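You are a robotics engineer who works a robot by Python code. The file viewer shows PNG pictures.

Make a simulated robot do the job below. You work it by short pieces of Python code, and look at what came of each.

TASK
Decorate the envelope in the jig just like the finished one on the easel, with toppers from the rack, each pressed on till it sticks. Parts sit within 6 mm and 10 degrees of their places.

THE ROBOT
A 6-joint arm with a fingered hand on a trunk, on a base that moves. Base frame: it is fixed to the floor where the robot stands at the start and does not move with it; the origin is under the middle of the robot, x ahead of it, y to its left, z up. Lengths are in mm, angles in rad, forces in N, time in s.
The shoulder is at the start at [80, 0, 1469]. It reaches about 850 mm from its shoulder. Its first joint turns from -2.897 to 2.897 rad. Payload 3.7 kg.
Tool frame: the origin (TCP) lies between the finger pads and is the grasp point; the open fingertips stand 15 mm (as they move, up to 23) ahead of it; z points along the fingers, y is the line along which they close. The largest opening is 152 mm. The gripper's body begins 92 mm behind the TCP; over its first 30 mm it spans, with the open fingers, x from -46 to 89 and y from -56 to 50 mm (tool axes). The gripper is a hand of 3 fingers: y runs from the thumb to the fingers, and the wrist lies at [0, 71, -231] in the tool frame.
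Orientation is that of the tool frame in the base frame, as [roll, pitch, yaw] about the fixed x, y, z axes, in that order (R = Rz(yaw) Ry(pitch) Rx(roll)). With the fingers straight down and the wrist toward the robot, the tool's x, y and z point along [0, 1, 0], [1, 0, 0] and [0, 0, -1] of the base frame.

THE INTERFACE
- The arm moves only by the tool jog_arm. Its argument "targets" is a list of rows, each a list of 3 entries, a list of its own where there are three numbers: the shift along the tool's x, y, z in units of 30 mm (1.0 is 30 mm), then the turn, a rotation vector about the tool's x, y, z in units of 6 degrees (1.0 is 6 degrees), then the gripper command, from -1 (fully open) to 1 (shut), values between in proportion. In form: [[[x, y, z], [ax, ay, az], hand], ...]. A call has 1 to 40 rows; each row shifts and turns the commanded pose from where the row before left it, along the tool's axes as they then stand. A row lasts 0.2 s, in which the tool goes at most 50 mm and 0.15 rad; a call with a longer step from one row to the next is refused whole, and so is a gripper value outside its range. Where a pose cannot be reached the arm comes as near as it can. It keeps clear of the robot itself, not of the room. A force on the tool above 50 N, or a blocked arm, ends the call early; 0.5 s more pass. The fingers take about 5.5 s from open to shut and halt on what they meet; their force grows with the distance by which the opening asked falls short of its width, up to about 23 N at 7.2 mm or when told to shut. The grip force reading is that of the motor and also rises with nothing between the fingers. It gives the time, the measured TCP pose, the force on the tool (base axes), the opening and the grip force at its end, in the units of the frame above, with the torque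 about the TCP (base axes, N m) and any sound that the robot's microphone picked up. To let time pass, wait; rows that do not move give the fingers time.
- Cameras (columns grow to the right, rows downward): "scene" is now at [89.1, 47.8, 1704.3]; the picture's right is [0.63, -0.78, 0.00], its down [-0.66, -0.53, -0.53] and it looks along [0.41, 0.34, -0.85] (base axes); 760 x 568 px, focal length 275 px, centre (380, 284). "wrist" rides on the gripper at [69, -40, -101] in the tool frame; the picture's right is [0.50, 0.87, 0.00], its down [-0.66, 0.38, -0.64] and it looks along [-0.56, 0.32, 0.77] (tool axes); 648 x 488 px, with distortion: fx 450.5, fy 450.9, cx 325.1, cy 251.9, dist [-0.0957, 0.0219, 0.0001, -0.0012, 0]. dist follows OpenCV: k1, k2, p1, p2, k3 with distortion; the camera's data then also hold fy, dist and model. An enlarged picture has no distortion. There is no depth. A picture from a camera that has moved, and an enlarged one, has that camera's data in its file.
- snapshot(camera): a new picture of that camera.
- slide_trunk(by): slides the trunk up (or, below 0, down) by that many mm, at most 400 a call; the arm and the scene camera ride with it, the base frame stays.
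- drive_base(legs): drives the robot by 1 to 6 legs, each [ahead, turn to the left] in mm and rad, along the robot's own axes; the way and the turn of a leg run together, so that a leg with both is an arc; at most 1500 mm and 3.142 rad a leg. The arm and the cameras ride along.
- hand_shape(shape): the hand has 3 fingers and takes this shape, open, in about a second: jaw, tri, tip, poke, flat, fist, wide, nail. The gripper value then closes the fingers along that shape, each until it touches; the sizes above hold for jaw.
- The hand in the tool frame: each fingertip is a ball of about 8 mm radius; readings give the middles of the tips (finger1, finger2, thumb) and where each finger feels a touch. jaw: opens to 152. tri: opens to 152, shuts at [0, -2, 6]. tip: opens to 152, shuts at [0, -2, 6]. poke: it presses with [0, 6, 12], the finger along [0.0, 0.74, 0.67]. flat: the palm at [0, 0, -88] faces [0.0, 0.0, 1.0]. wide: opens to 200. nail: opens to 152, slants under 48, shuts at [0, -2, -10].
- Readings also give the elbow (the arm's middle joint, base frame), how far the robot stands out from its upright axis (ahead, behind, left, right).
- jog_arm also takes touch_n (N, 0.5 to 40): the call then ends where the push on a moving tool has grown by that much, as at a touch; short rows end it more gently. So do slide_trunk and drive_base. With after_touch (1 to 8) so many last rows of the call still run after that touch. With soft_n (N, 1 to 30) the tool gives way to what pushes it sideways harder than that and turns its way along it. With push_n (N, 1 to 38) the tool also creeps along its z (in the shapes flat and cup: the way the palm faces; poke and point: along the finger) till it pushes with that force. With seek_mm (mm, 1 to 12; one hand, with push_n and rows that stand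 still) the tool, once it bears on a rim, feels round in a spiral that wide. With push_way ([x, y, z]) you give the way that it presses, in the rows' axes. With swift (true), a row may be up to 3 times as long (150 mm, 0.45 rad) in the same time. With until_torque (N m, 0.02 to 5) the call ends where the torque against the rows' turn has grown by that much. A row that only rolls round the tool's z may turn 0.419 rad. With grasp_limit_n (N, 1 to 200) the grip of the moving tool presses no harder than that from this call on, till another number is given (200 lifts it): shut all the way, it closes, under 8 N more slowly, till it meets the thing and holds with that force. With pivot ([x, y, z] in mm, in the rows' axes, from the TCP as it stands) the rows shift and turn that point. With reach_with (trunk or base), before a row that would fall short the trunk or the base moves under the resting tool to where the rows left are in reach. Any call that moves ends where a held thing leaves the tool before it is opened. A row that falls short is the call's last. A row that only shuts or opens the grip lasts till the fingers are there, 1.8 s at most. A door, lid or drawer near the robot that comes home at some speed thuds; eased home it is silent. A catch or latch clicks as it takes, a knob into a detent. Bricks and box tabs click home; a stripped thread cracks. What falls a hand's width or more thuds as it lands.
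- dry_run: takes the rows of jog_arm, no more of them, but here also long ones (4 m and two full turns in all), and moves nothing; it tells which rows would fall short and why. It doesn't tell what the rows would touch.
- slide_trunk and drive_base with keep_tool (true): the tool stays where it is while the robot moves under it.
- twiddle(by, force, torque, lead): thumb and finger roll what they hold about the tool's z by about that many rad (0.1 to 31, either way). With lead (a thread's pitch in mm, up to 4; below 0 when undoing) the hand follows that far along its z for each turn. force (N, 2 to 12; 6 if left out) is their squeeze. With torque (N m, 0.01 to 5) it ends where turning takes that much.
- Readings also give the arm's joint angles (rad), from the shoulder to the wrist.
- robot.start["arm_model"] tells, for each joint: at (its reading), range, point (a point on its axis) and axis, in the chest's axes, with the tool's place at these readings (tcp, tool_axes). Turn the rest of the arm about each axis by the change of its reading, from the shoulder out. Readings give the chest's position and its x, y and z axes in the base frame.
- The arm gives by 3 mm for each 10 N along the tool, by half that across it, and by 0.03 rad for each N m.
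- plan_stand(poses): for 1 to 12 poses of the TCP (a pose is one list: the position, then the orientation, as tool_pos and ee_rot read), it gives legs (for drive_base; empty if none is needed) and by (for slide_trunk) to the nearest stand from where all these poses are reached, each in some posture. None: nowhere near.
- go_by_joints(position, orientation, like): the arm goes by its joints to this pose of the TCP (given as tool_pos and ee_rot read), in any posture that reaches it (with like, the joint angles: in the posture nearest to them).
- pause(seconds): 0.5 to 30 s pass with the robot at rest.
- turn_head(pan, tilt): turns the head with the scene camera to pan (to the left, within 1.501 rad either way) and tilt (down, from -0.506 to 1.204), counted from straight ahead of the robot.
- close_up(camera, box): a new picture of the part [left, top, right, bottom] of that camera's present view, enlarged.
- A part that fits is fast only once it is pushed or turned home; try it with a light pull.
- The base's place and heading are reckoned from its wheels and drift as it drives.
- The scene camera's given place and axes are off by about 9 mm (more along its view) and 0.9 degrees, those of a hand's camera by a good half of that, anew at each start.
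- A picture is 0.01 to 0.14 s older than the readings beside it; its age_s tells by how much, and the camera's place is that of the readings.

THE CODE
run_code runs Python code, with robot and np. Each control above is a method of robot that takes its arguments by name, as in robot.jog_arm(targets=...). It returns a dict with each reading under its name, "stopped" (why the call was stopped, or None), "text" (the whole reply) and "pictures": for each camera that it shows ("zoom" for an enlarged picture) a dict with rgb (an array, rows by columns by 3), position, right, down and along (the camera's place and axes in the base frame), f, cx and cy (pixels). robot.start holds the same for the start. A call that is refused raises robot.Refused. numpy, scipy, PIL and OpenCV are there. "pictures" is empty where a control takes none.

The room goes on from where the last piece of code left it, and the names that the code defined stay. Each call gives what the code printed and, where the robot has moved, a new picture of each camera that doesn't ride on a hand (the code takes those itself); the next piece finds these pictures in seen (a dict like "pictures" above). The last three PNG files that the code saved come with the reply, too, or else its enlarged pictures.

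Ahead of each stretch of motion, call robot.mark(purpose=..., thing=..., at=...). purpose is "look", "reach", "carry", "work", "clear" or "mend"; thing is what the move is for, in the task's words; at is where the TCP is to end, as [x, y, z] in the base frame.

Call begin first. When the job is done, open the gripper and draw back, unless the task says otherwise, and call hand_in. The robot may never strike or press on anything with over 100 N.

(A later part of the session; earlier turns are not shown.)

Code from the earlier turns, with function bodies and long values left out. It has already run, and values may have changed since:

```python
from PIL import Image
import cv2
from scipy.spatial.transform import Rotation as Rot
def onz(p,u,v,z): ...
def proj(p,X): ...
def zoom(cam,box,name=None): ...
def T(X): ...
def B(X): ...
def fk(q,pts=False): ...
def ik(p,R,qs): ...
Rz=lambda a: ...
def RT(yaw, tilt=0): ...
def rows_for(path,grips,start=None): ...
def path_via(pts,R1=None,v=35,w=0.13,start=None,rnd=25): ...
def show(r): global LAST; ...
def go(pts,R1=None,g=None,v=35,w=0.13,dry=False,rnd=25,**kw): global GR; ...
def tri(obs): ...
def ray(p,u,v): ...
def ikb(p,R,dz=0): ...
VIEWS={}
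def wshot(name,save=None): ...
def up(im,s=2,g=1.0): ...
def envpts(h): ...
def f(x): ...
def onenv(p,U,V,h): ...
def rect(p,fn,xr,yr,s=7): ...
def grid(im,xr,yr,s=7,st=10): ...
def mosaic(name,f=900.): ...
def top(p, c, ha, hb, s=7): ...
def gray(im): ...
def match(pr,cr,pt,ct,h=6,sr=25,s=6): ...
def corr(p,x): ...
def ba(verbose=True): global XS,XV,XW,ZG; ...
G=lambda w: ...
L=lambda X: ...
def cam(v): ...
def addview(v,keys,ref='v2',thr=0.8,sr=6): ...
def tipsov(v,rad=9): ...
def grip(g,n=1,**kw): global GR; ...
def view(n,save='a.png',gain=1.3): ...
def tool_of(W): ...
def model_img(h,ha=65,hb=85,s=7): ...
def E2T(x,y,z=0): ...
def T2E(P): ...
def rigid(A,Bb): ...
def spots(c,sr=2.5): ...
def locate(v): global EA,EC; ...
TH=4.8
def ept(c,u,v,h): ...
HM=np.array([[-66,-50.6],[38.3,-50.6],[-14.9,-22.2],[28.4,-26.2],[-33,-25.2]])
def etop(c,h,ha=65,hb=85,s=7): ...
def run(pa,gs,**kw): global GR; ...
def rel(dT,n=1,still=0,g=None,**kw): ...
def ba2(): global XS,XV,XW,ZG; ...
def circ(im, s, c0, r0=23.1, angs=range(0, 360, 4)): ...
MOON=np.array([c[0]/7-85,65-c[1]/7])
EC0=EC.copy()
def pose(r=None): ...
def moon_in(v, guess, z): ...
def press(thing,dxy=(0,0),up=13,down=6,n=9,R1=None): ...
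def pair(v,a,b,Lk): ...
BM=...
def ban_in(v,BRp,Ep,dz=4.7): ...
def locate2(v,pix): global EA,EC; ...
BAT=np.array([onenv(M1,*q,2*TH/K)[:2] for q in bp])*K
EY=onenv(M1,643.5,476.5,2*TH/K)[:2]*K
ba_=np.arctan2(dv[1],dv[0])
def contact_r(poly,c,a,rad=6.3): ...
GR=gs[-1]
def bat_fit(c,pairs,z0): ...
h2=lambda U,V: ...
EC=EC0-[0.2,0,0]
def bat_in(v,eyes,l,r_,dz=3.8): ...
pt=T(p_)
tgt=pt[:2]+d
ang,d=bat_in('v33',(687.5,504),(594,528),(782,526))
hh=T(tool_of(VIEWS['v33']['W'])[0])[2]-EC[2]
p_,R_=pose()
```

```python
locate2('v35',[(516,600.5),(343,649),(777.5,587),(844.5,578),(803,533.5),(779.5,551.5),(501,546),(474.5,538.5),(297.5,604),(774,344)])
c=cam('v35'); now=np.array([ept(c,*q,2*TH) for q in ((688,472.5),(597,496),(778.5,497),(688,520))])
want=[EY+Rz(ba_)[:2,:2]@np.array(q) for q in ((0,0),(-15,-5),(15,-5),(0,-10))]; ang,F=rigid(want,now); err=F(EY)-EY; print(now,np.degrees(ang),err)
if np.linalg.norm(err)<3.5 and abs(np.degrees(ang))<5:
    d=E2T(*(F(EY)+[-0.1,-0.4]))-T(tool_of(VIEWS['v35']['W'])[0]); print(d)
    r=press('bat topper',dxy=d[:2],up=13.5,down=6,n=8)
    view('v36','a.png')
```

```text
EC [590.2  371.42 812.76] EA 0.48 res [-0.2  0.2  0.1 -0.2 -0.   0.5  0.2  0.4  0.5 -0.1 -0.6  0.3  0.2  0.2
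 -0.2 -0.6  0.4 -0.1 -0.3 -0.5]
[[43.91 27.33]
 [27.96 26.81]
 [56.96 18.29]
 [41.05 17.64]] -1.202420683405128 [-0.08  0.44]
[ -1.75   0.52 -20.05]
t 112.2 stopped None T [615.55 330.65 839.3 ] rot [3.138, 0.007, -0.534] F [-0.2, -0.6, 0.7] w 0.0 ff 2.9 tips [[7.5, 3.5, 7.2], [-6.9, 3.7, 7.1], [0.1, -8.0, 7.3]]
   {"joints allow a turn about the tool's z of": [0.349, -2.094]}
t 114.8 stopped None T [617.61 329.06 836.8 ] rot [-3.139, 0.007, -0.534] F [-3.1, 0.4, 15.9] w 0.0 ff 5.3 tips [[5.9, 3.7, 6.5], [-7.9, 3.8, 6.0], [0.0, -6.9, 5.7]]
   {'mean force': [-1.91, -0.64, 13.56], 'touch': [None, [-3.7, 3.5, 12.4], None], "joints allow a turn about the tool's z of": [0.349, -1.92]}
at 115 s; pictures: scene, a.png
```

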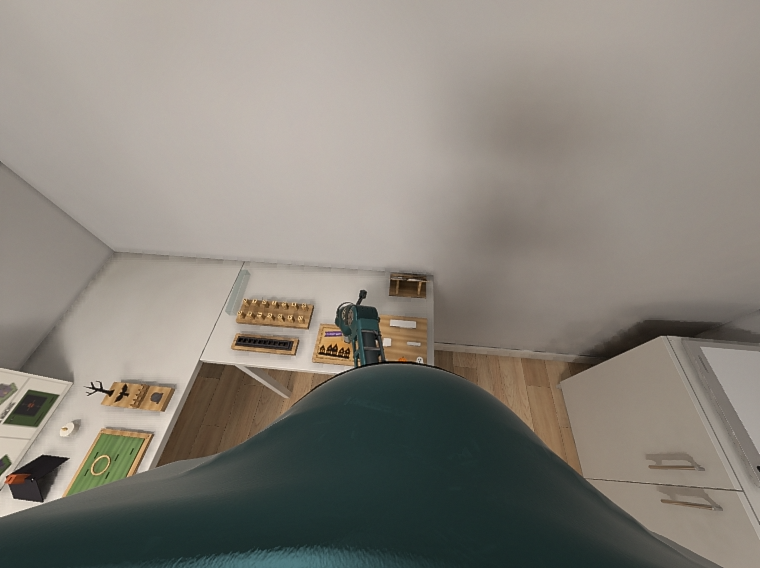

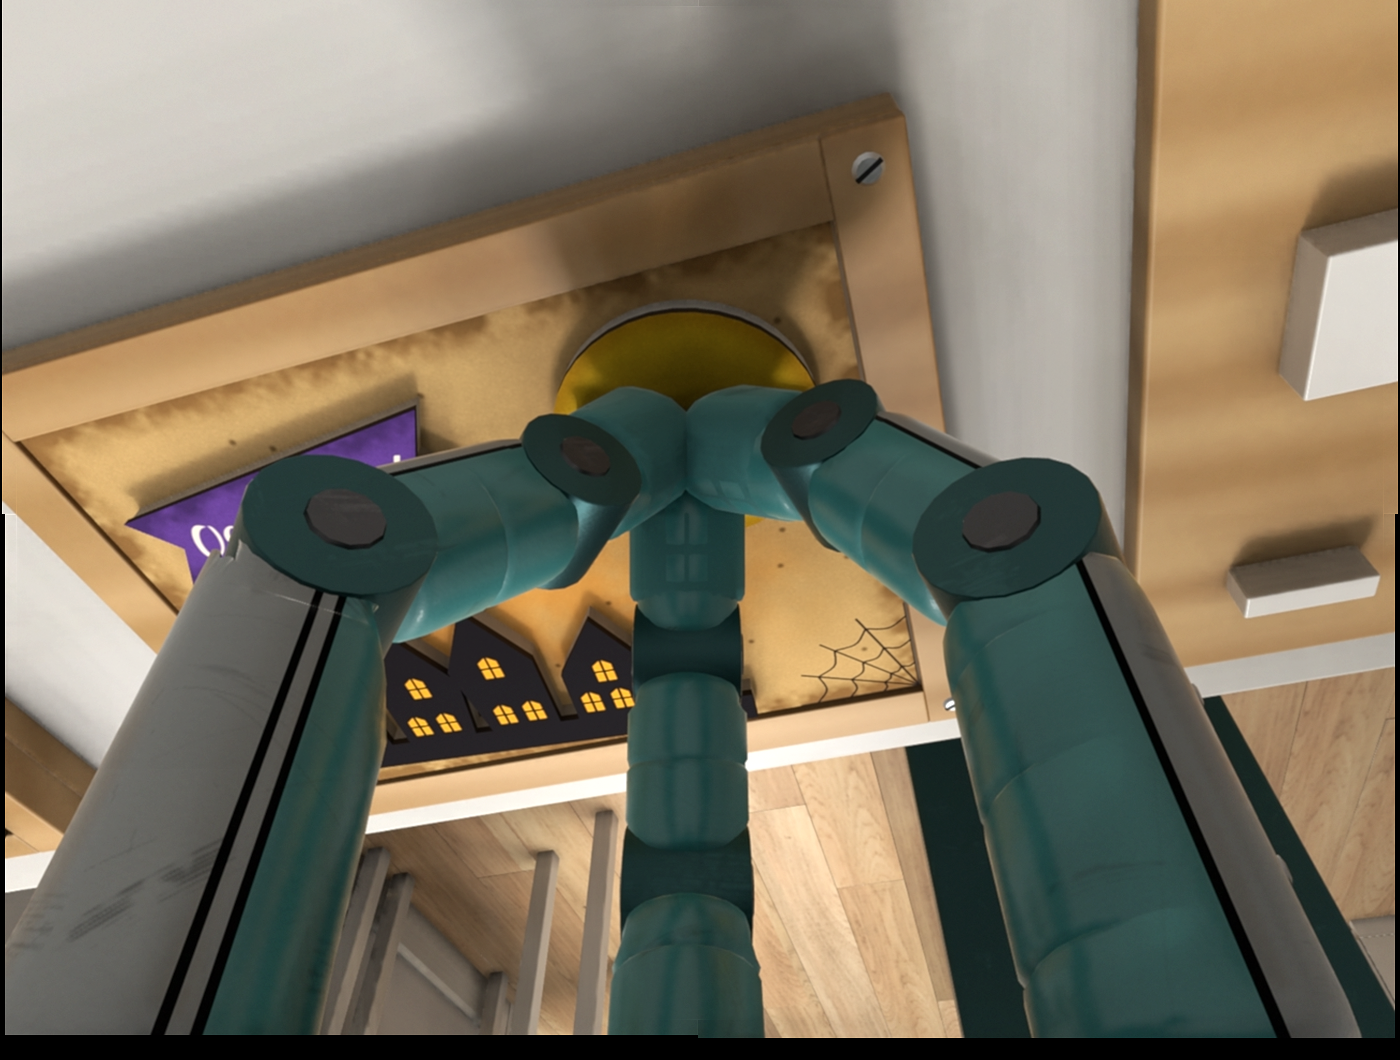

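```python
p_,R_=pose(); st=(p_-[0,0,7.0]+B([1,0.3,0]),R_)
robot.mark(purpose='clear',thing='bat topper',at=[round(float(x),1) for x in p_+[0,0,8]])
pa=path_via([p_+[0,0,8]],None,v=5,start=st); pa+=[pa[-1]]
gs=[GR]*(len(pa)-2)+[G(34)]*2; GR=gs[-1]
r=show(robot.jog_arm(targets=rows_for(pa,gs,start=st)))
view('v37','a.png')
VIEWS['v37']['z']=zoom('wrist',[250,150,390,255]); up(VIEWS['v37']['z']['rgb'],2,1.5).save('b.png')
```

```text
t 116.5 stopped None T [615.58 329.19 844.8 ] rot [3.139, 0.008, -0.532] F [0.6, 0.1, -0.6] w 34.0 ff 0.0 tips [[20.9, 12.0, 5.7], [-20.3, 12.0, 6.1], [-0.3, -24.8, 5.4]]
   {"joints allow a turn about the tool's z of": [0.175, -2.443]}
at 116 s; pictures: scene, a.png, b.png
```

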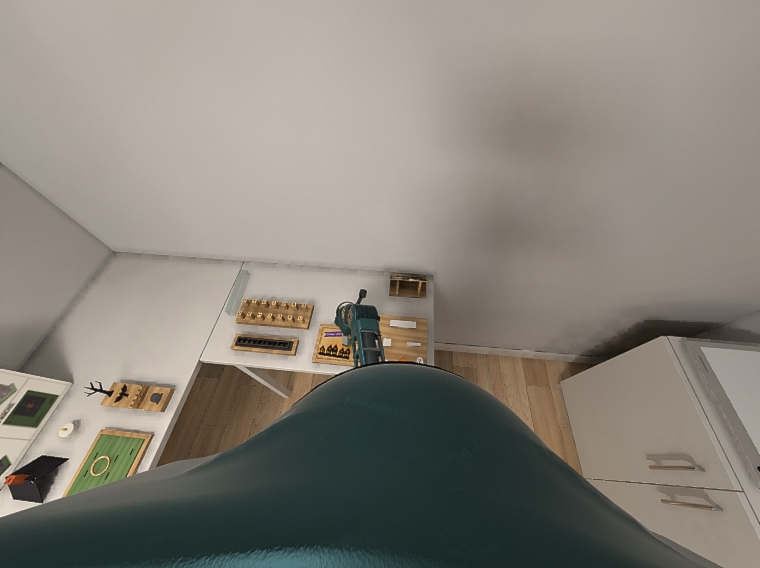

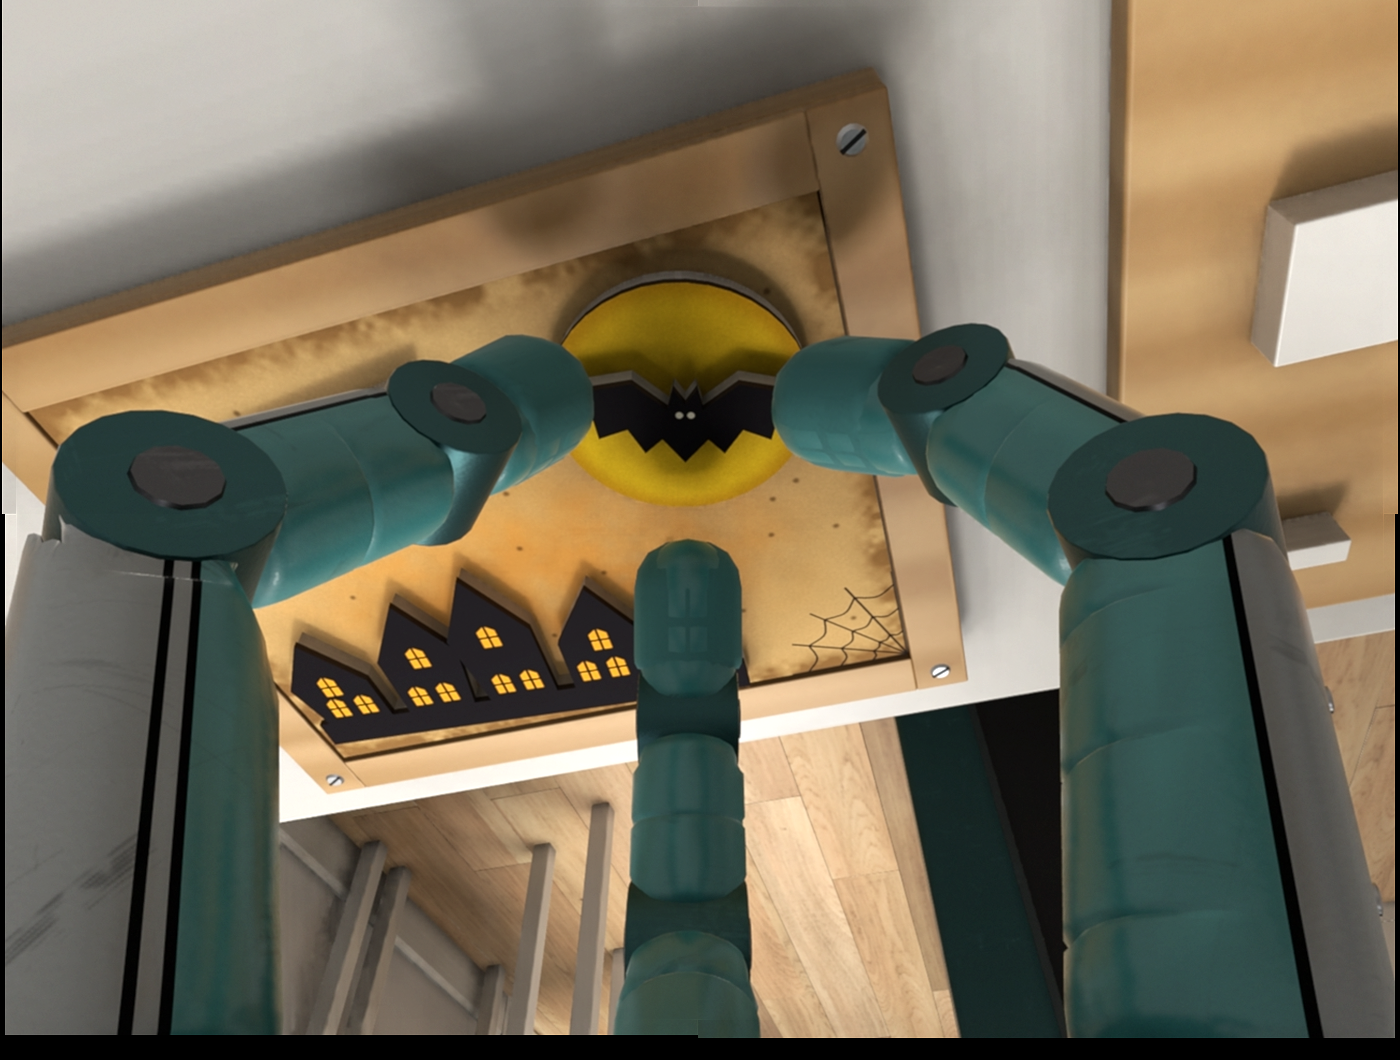

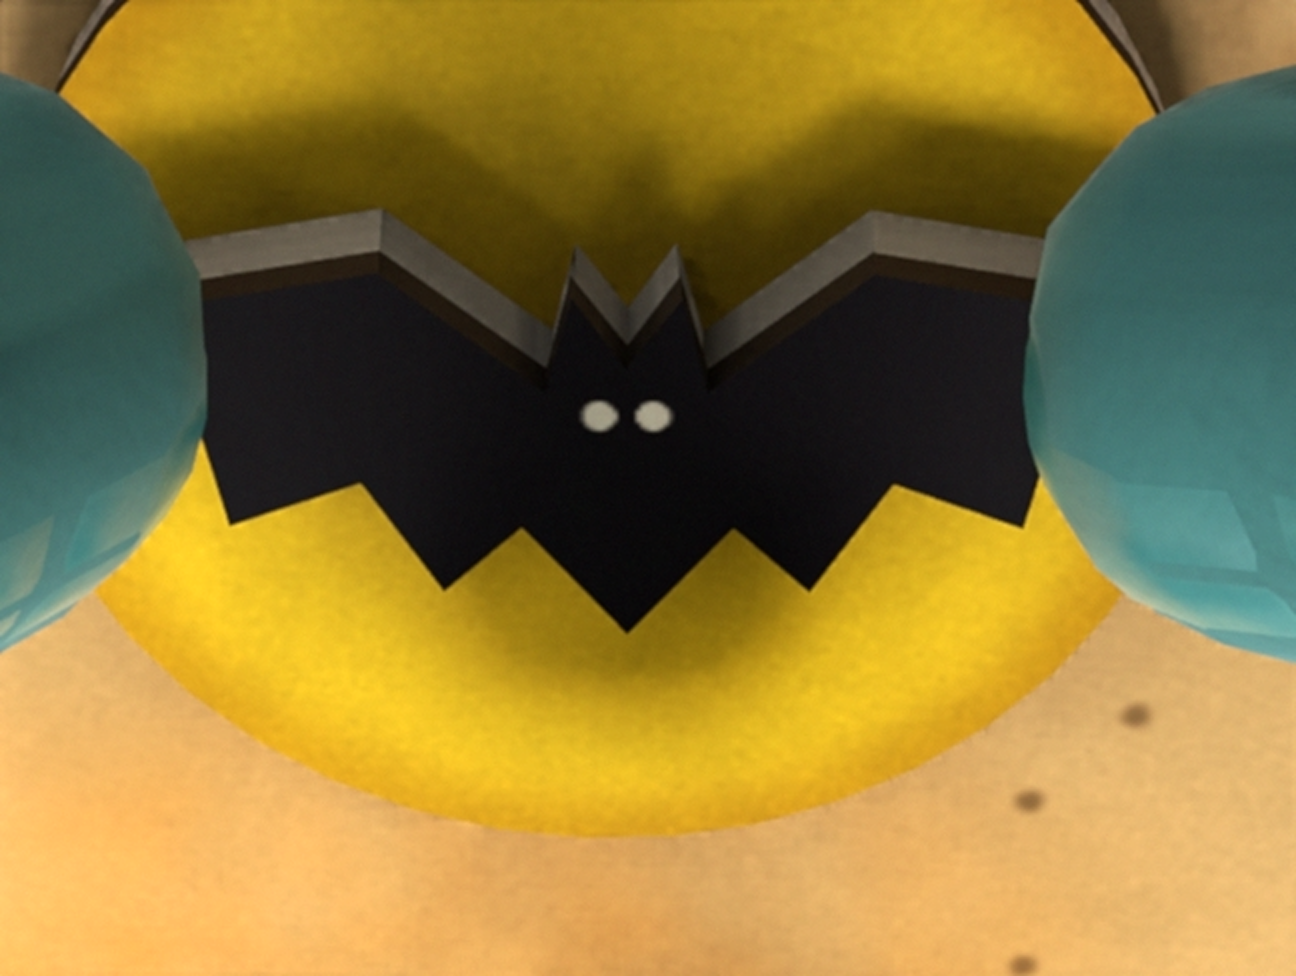

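```python
locate2('v37',[(520.5,548.5),(353,597.5),(772,535),(836.5,525.5),(796.5,481),(773,499.5),(506.5,494),(768.5,291)])
c=cam('v37'); now=np.array([ept(c,*q,2*TH) for q in ((685,415.5),(598,439),(772,439.5),(685.5,462.5))]); ang,F=rigid(want,now); print(np.degrees(ang),F(EY)-EY)
uy=Rz(ba_+ang)[:2,:2]@np.array([0,1.]); tp_=T(tool_of(VIEWS['v37']['W'])[0])
d1=E2T(*(F(EY)+5*uy),TH+15.6)-tp_; d2=E2T(*(F(EY)+10.3*uy),TH+15.6)-tp_; print(d1,d2)
p_,R_=pose()
robot.mark(purpose='work',thing='bat topper',at=[round(float(x),1) for x in p_+B(d2)])
pa=[(p_+B(d1*[k**.6,k**.6,k]),R_) for k in (0.2,0.55,0.85,1)]+[(p_+B(d1+(d2-d1)*k),R_) for k in (0.35,0.65,0.85,1,1,1,1,1)]
r=run(pa,[GR]*len(pa),touch_n=5); print(T(r.get('mean force',r['wrist_force'])))
view('v38','a.png')
```

```text
EC [591.18 373.18 813.28] EA 0.17 res [-0.3  0.1  0.2 -0.2 -0.   0.4  0.1  0.8  0.4 -0.2  0.2 -0.1  0.1 -0.6
 -0.7 -0.1]
-0.9014843387435821 [-0.25  0.54]
[  6.68  -1.25 -11.66] [ 11.78  -2.7  -11.66]
t 119.0 stopped None T [626.61 326.34 832.  ] rot [3.139, 0.008, -0.532] F [-1.2, -0.3, 0.7] w 35.3 ff 0.1 tips [[20.9, 12.0, 5.7], [-22.6, 13.2, 6.2], [-0.3, -24.8, 5.4]]
   {'mean force': [-1.08, 0.06, 0.71], 'touch': [None, [-19.6, 11.1, 11.4], None], "joints allow a turn about the tool's z of": [0.349, -1.745]}
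[-1.03  0.34  0.71]
at 119 s; pictures: scene, a.png
```

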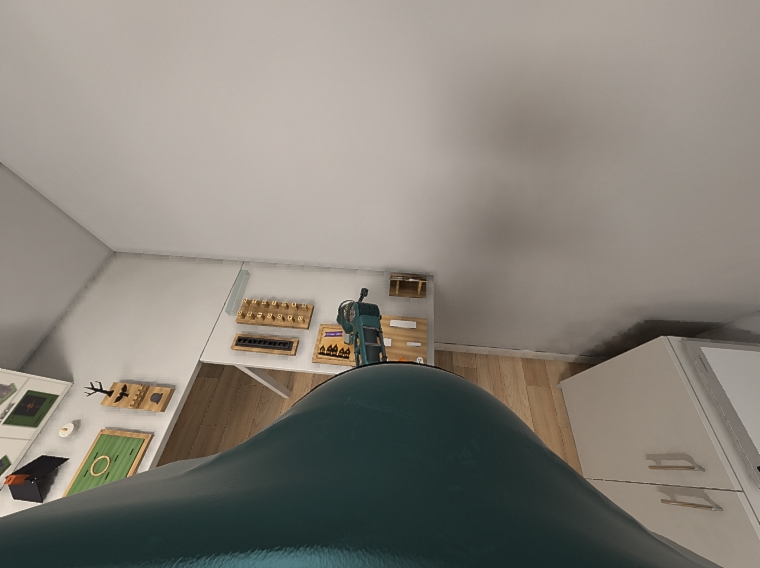

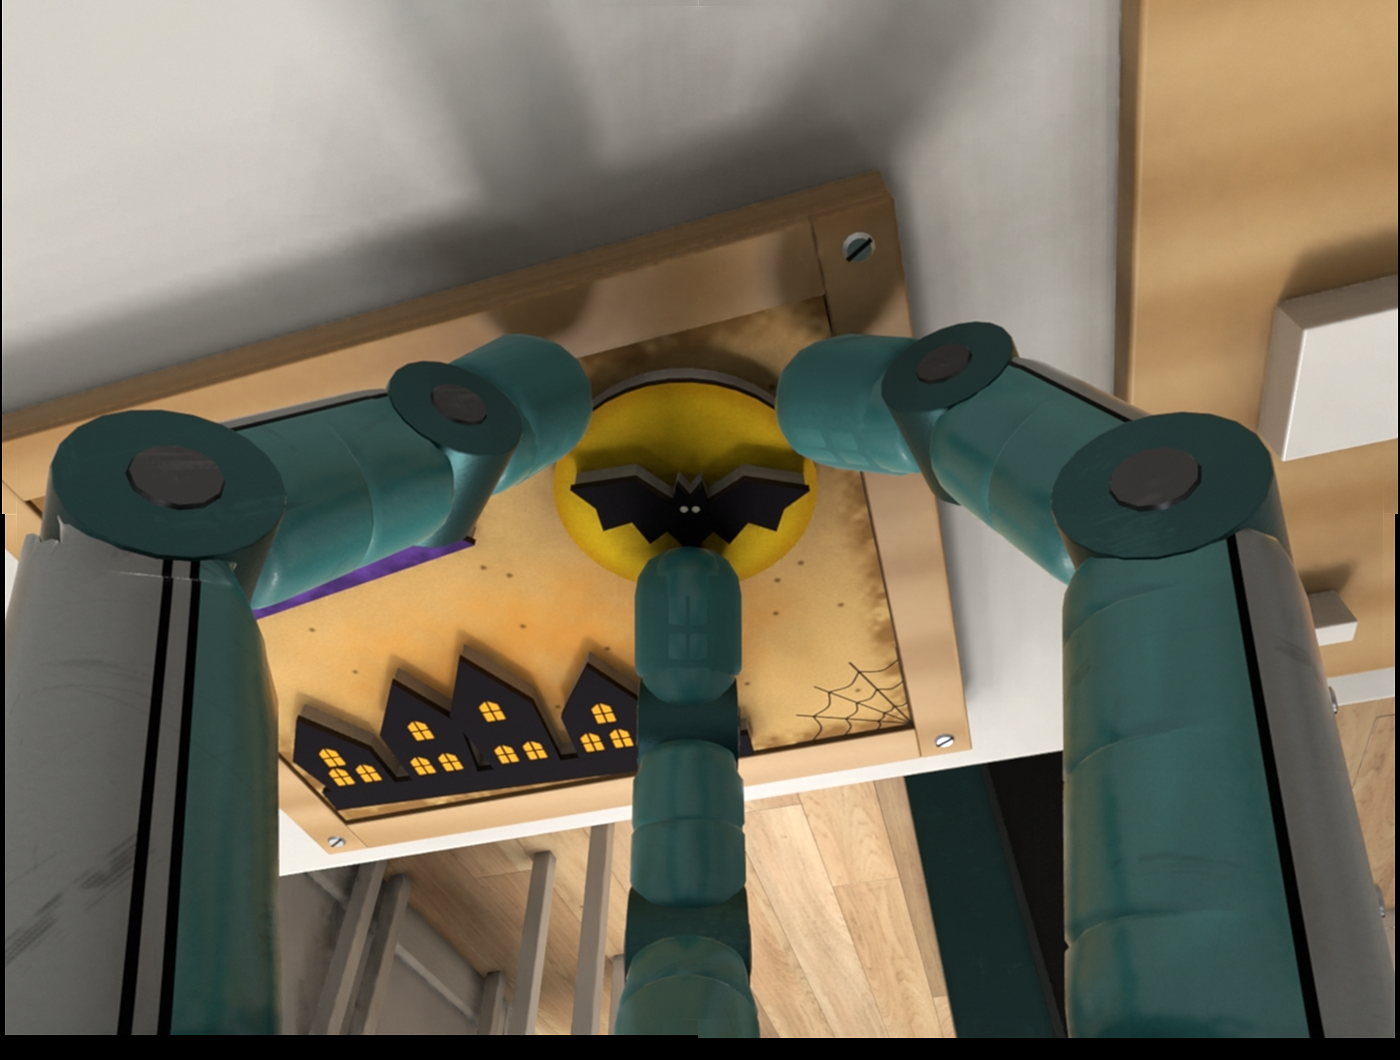

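```python
locate2('v38',[(523,626.5),(355.5,672),(776,613.5),(841,605),(801,563),(778,580.5),(510,575.5),(484,568),(312,630)])
c=cam('v38'); now=np.array([ept(c,*q,2*TH) for q in ((690,509.5),(603,531),(777,531.5))]); ang,F=rigid(want[:3],now); print('bat under tug',np.degrees(ang),F(EY)-EY)
pt=T(pose()[0])
robot.mark(purpose='clear',thing='envelope in the jig',at=L([600,370,930]))
pa=path_via([B([pt[0]-8,pt[1]+2,865]),B([600,370,930])],RT(-120,18),v=14,rnd=20)
R0=pose()[1]; n=len(pa); rv=Rot.from_matrix(R0.T@RT(-120,18)).as_rotvec()
pa=[(p,R0@Rot.from_rotvec(rv*np.clip((p[2]-850)/80,0,1)).as_matrix()) for p,_ in pa]; pa+=[pa[-1]]*2
r=run(pa,[GR]*2+[-1.0]*(len(pa)-2))
view('v39','a.png')
EC=EC0.copy(); EA=0.33; locate('v39')
FZ=corr(zoom('wrist',[150,20,500,290]),XW)
Image.fromarray(np.hstack([etop(FZ,TH,s=4),np.clip(model_img(TH,s=4)*1.7,0,255).astype(np.uint8)])).save('b.png')
Image.fromarray(cv2.addWeighted(etop(FZ,TH),0.7,model_img(TH),0.8,0)).save('c.png')
```

```text
EC [590.42 373.28 813.08] EA 0.35 res [ 0.2  0.1  0.   0.2  0.2  0.3  0.1  0.2  0.3  0.  -0.5 -0.1 -0.4 -0.1
 -0.3 -0.4  0.4 -0.1]
bat under tug -1.0979466479227553 [-0.14  0.46]
t 121.6 stopped None T [599.8  370.38 930.4 ] rot [-2.984, -0.272, -0.282] F [0.3, 0.3, -1.0] w 152.1 ff 0.0 tips [[73.0, 42.4, 6.1], [-73.4, 42.0, 5.8], [0.5, -85.1, 6.0]]
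   {'mean force': [-0.23, 0.73, 0.19], "joints allow a turn about the tool's z of": [0.349, -1.745]}
n 12 EC [589.61 373.94 813.23] EA 0.44 res 0.15 2.3
at 122 s; pictures: scene, a.png, b.png, c.png
```

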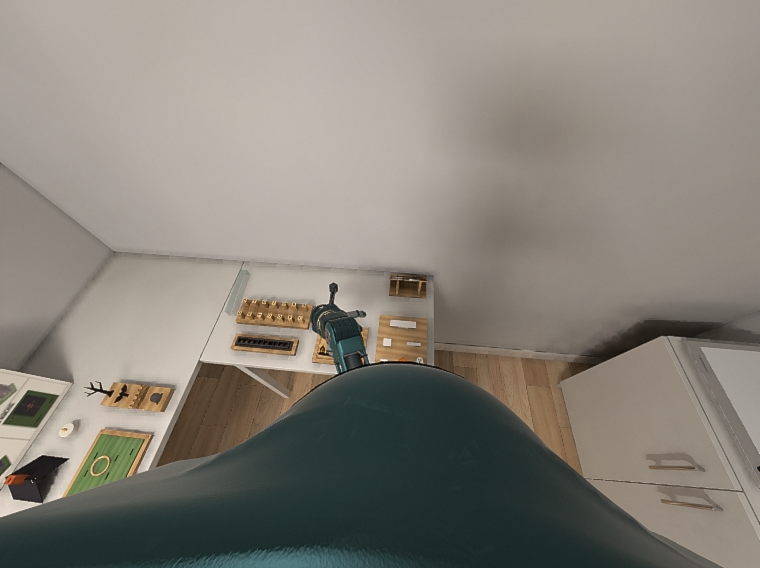

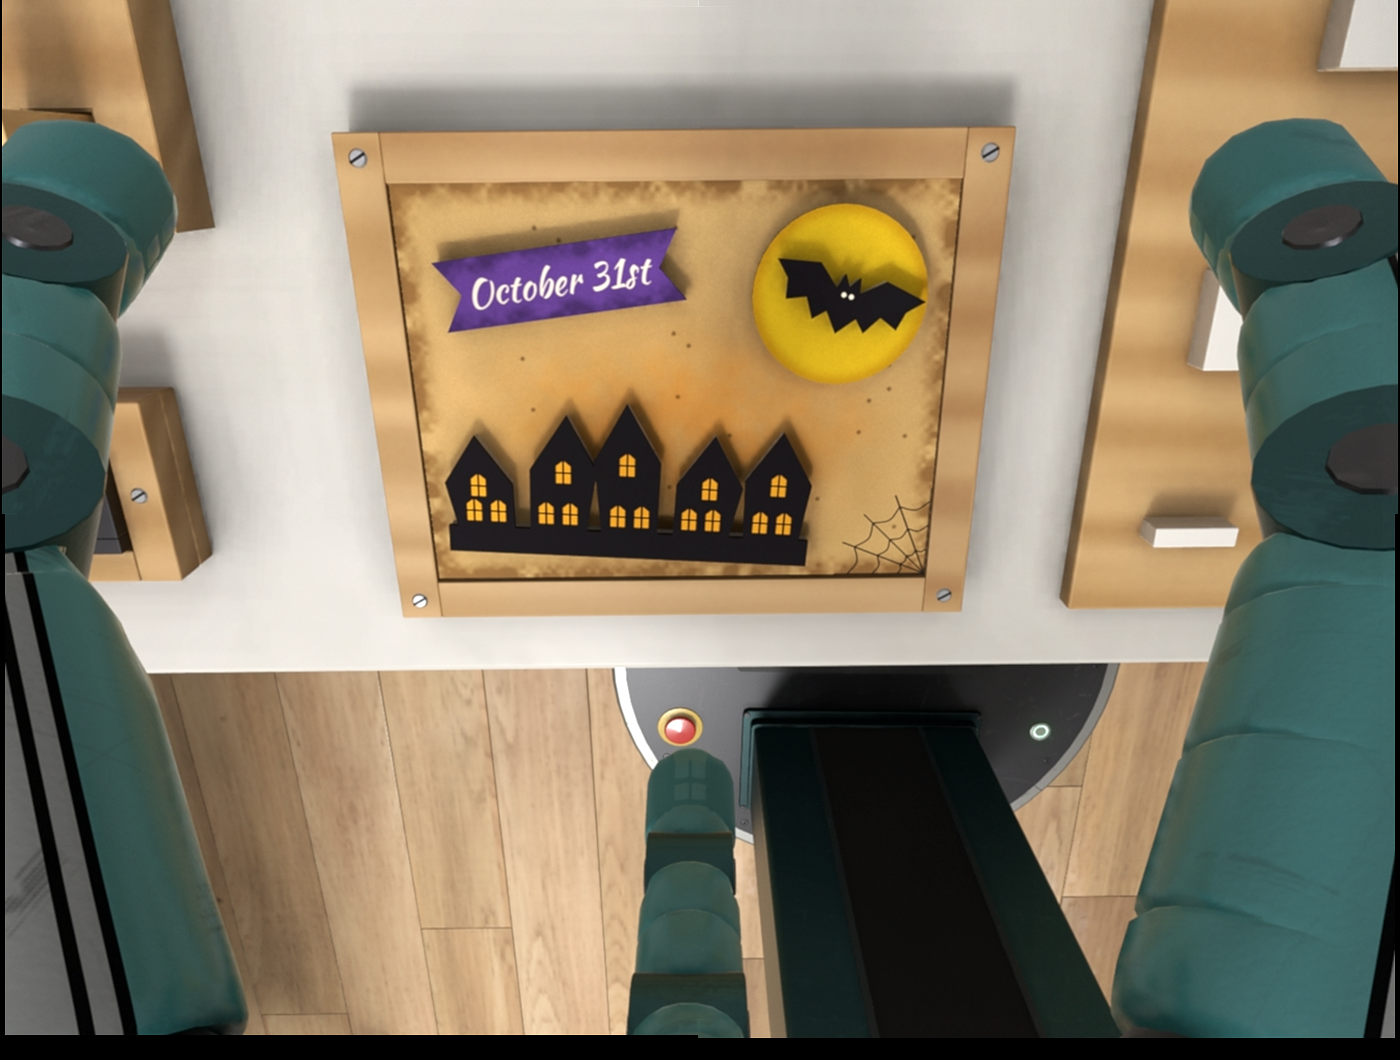

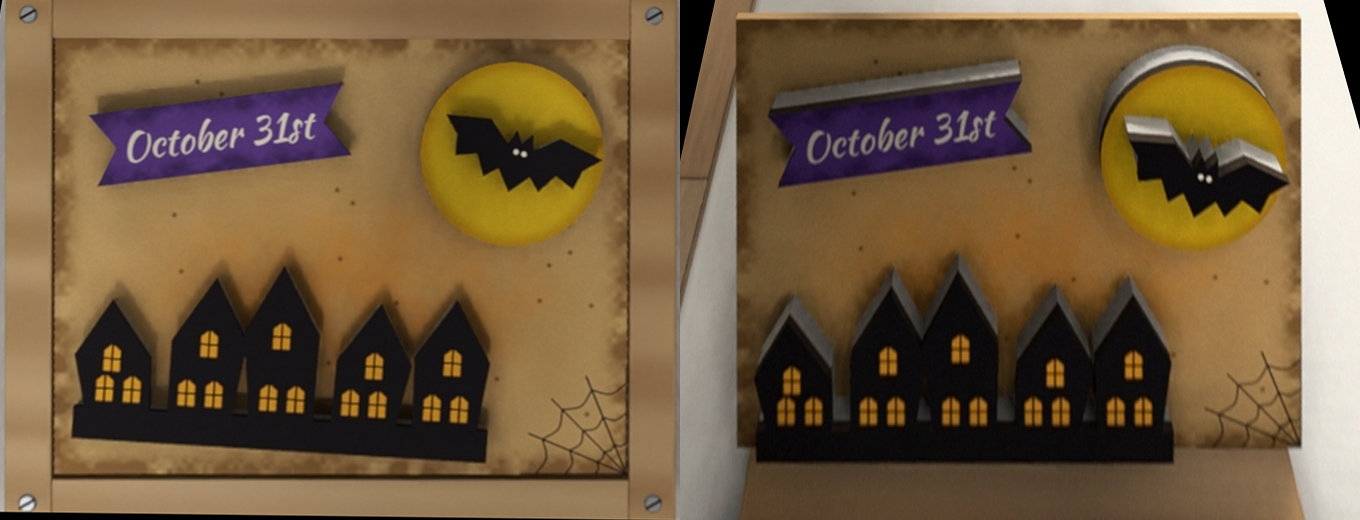

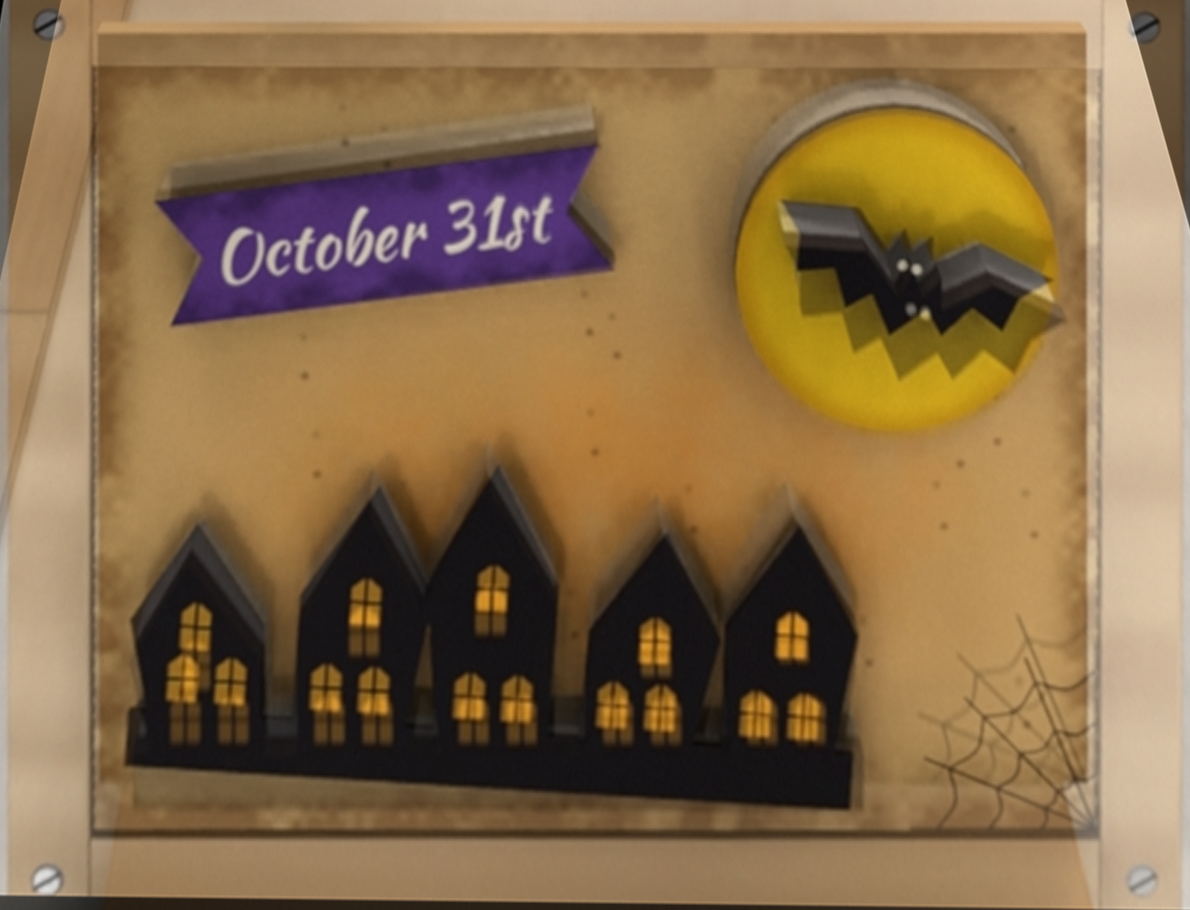

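```python
c=cam('v39')
for nm,w_,px,h,ce in (('houses',HM[:2],[(449,550),(806,566)],TH,[-14,-28]),('banner',BM,[(448,332),(687,299),(677,226),(431,263)],TH,BM.mean(0)),('bat',[EY,BAT[12],BAT[0]],[(847.5,296),(778,258),(925,301)],2*TH,EY)):
    ang,F=rigid(w_,[ept(c,*q,h) for q in px]); print(nm,round(np.linalg.norm(F(ce)-ce),1),'mm',round(np.degrees(ang),1),'deg')
cc,r_,n=circ(etop(FZ,TH),7,(898,272)); print('moon',np.array([cc[0]/7-85,65-cc[1]/7])-MOON)
Image.fromarray(cv2.addWeighted(etop(FZ,2*TH),0.7,model_img(2*TH),0.8,0)[:480,650:]).save('a.png')
zoom('scene',[350,262,470,368],'b.png');
```

```text
houses 3.2 mm -3.5 deg
banner 0.2 mm -0.7 deg
bat 0.8 mm -1.0 deg
moon [-0.28  1.12]
at 122 s; pictures: a.png, b.png
```

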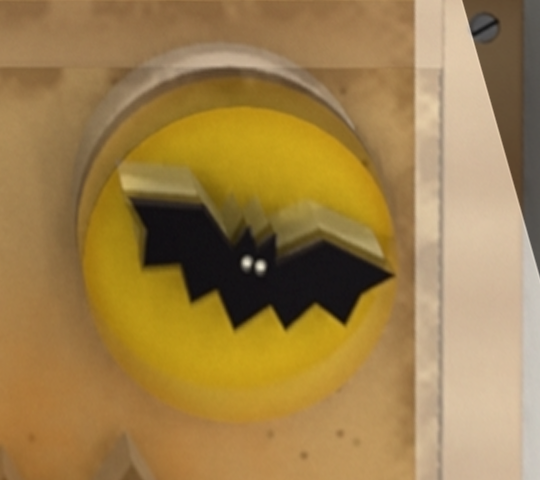

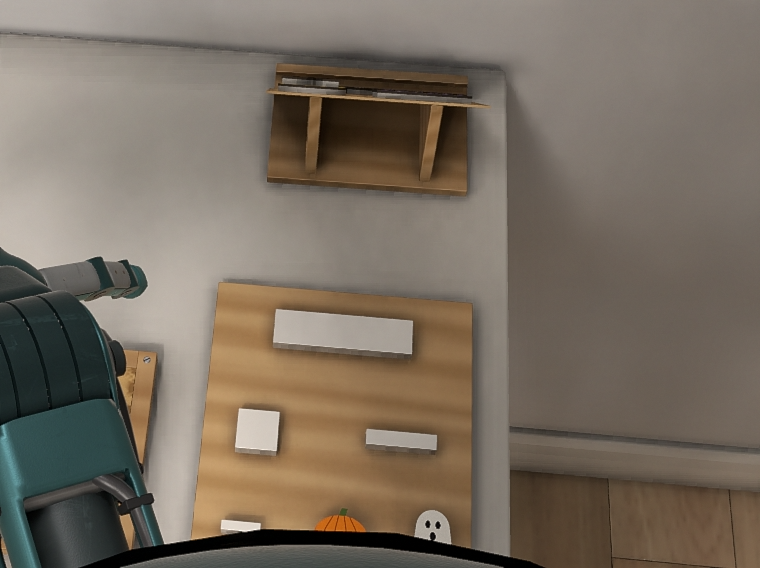

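Request:
hand_in()

```text
Handed in.
```

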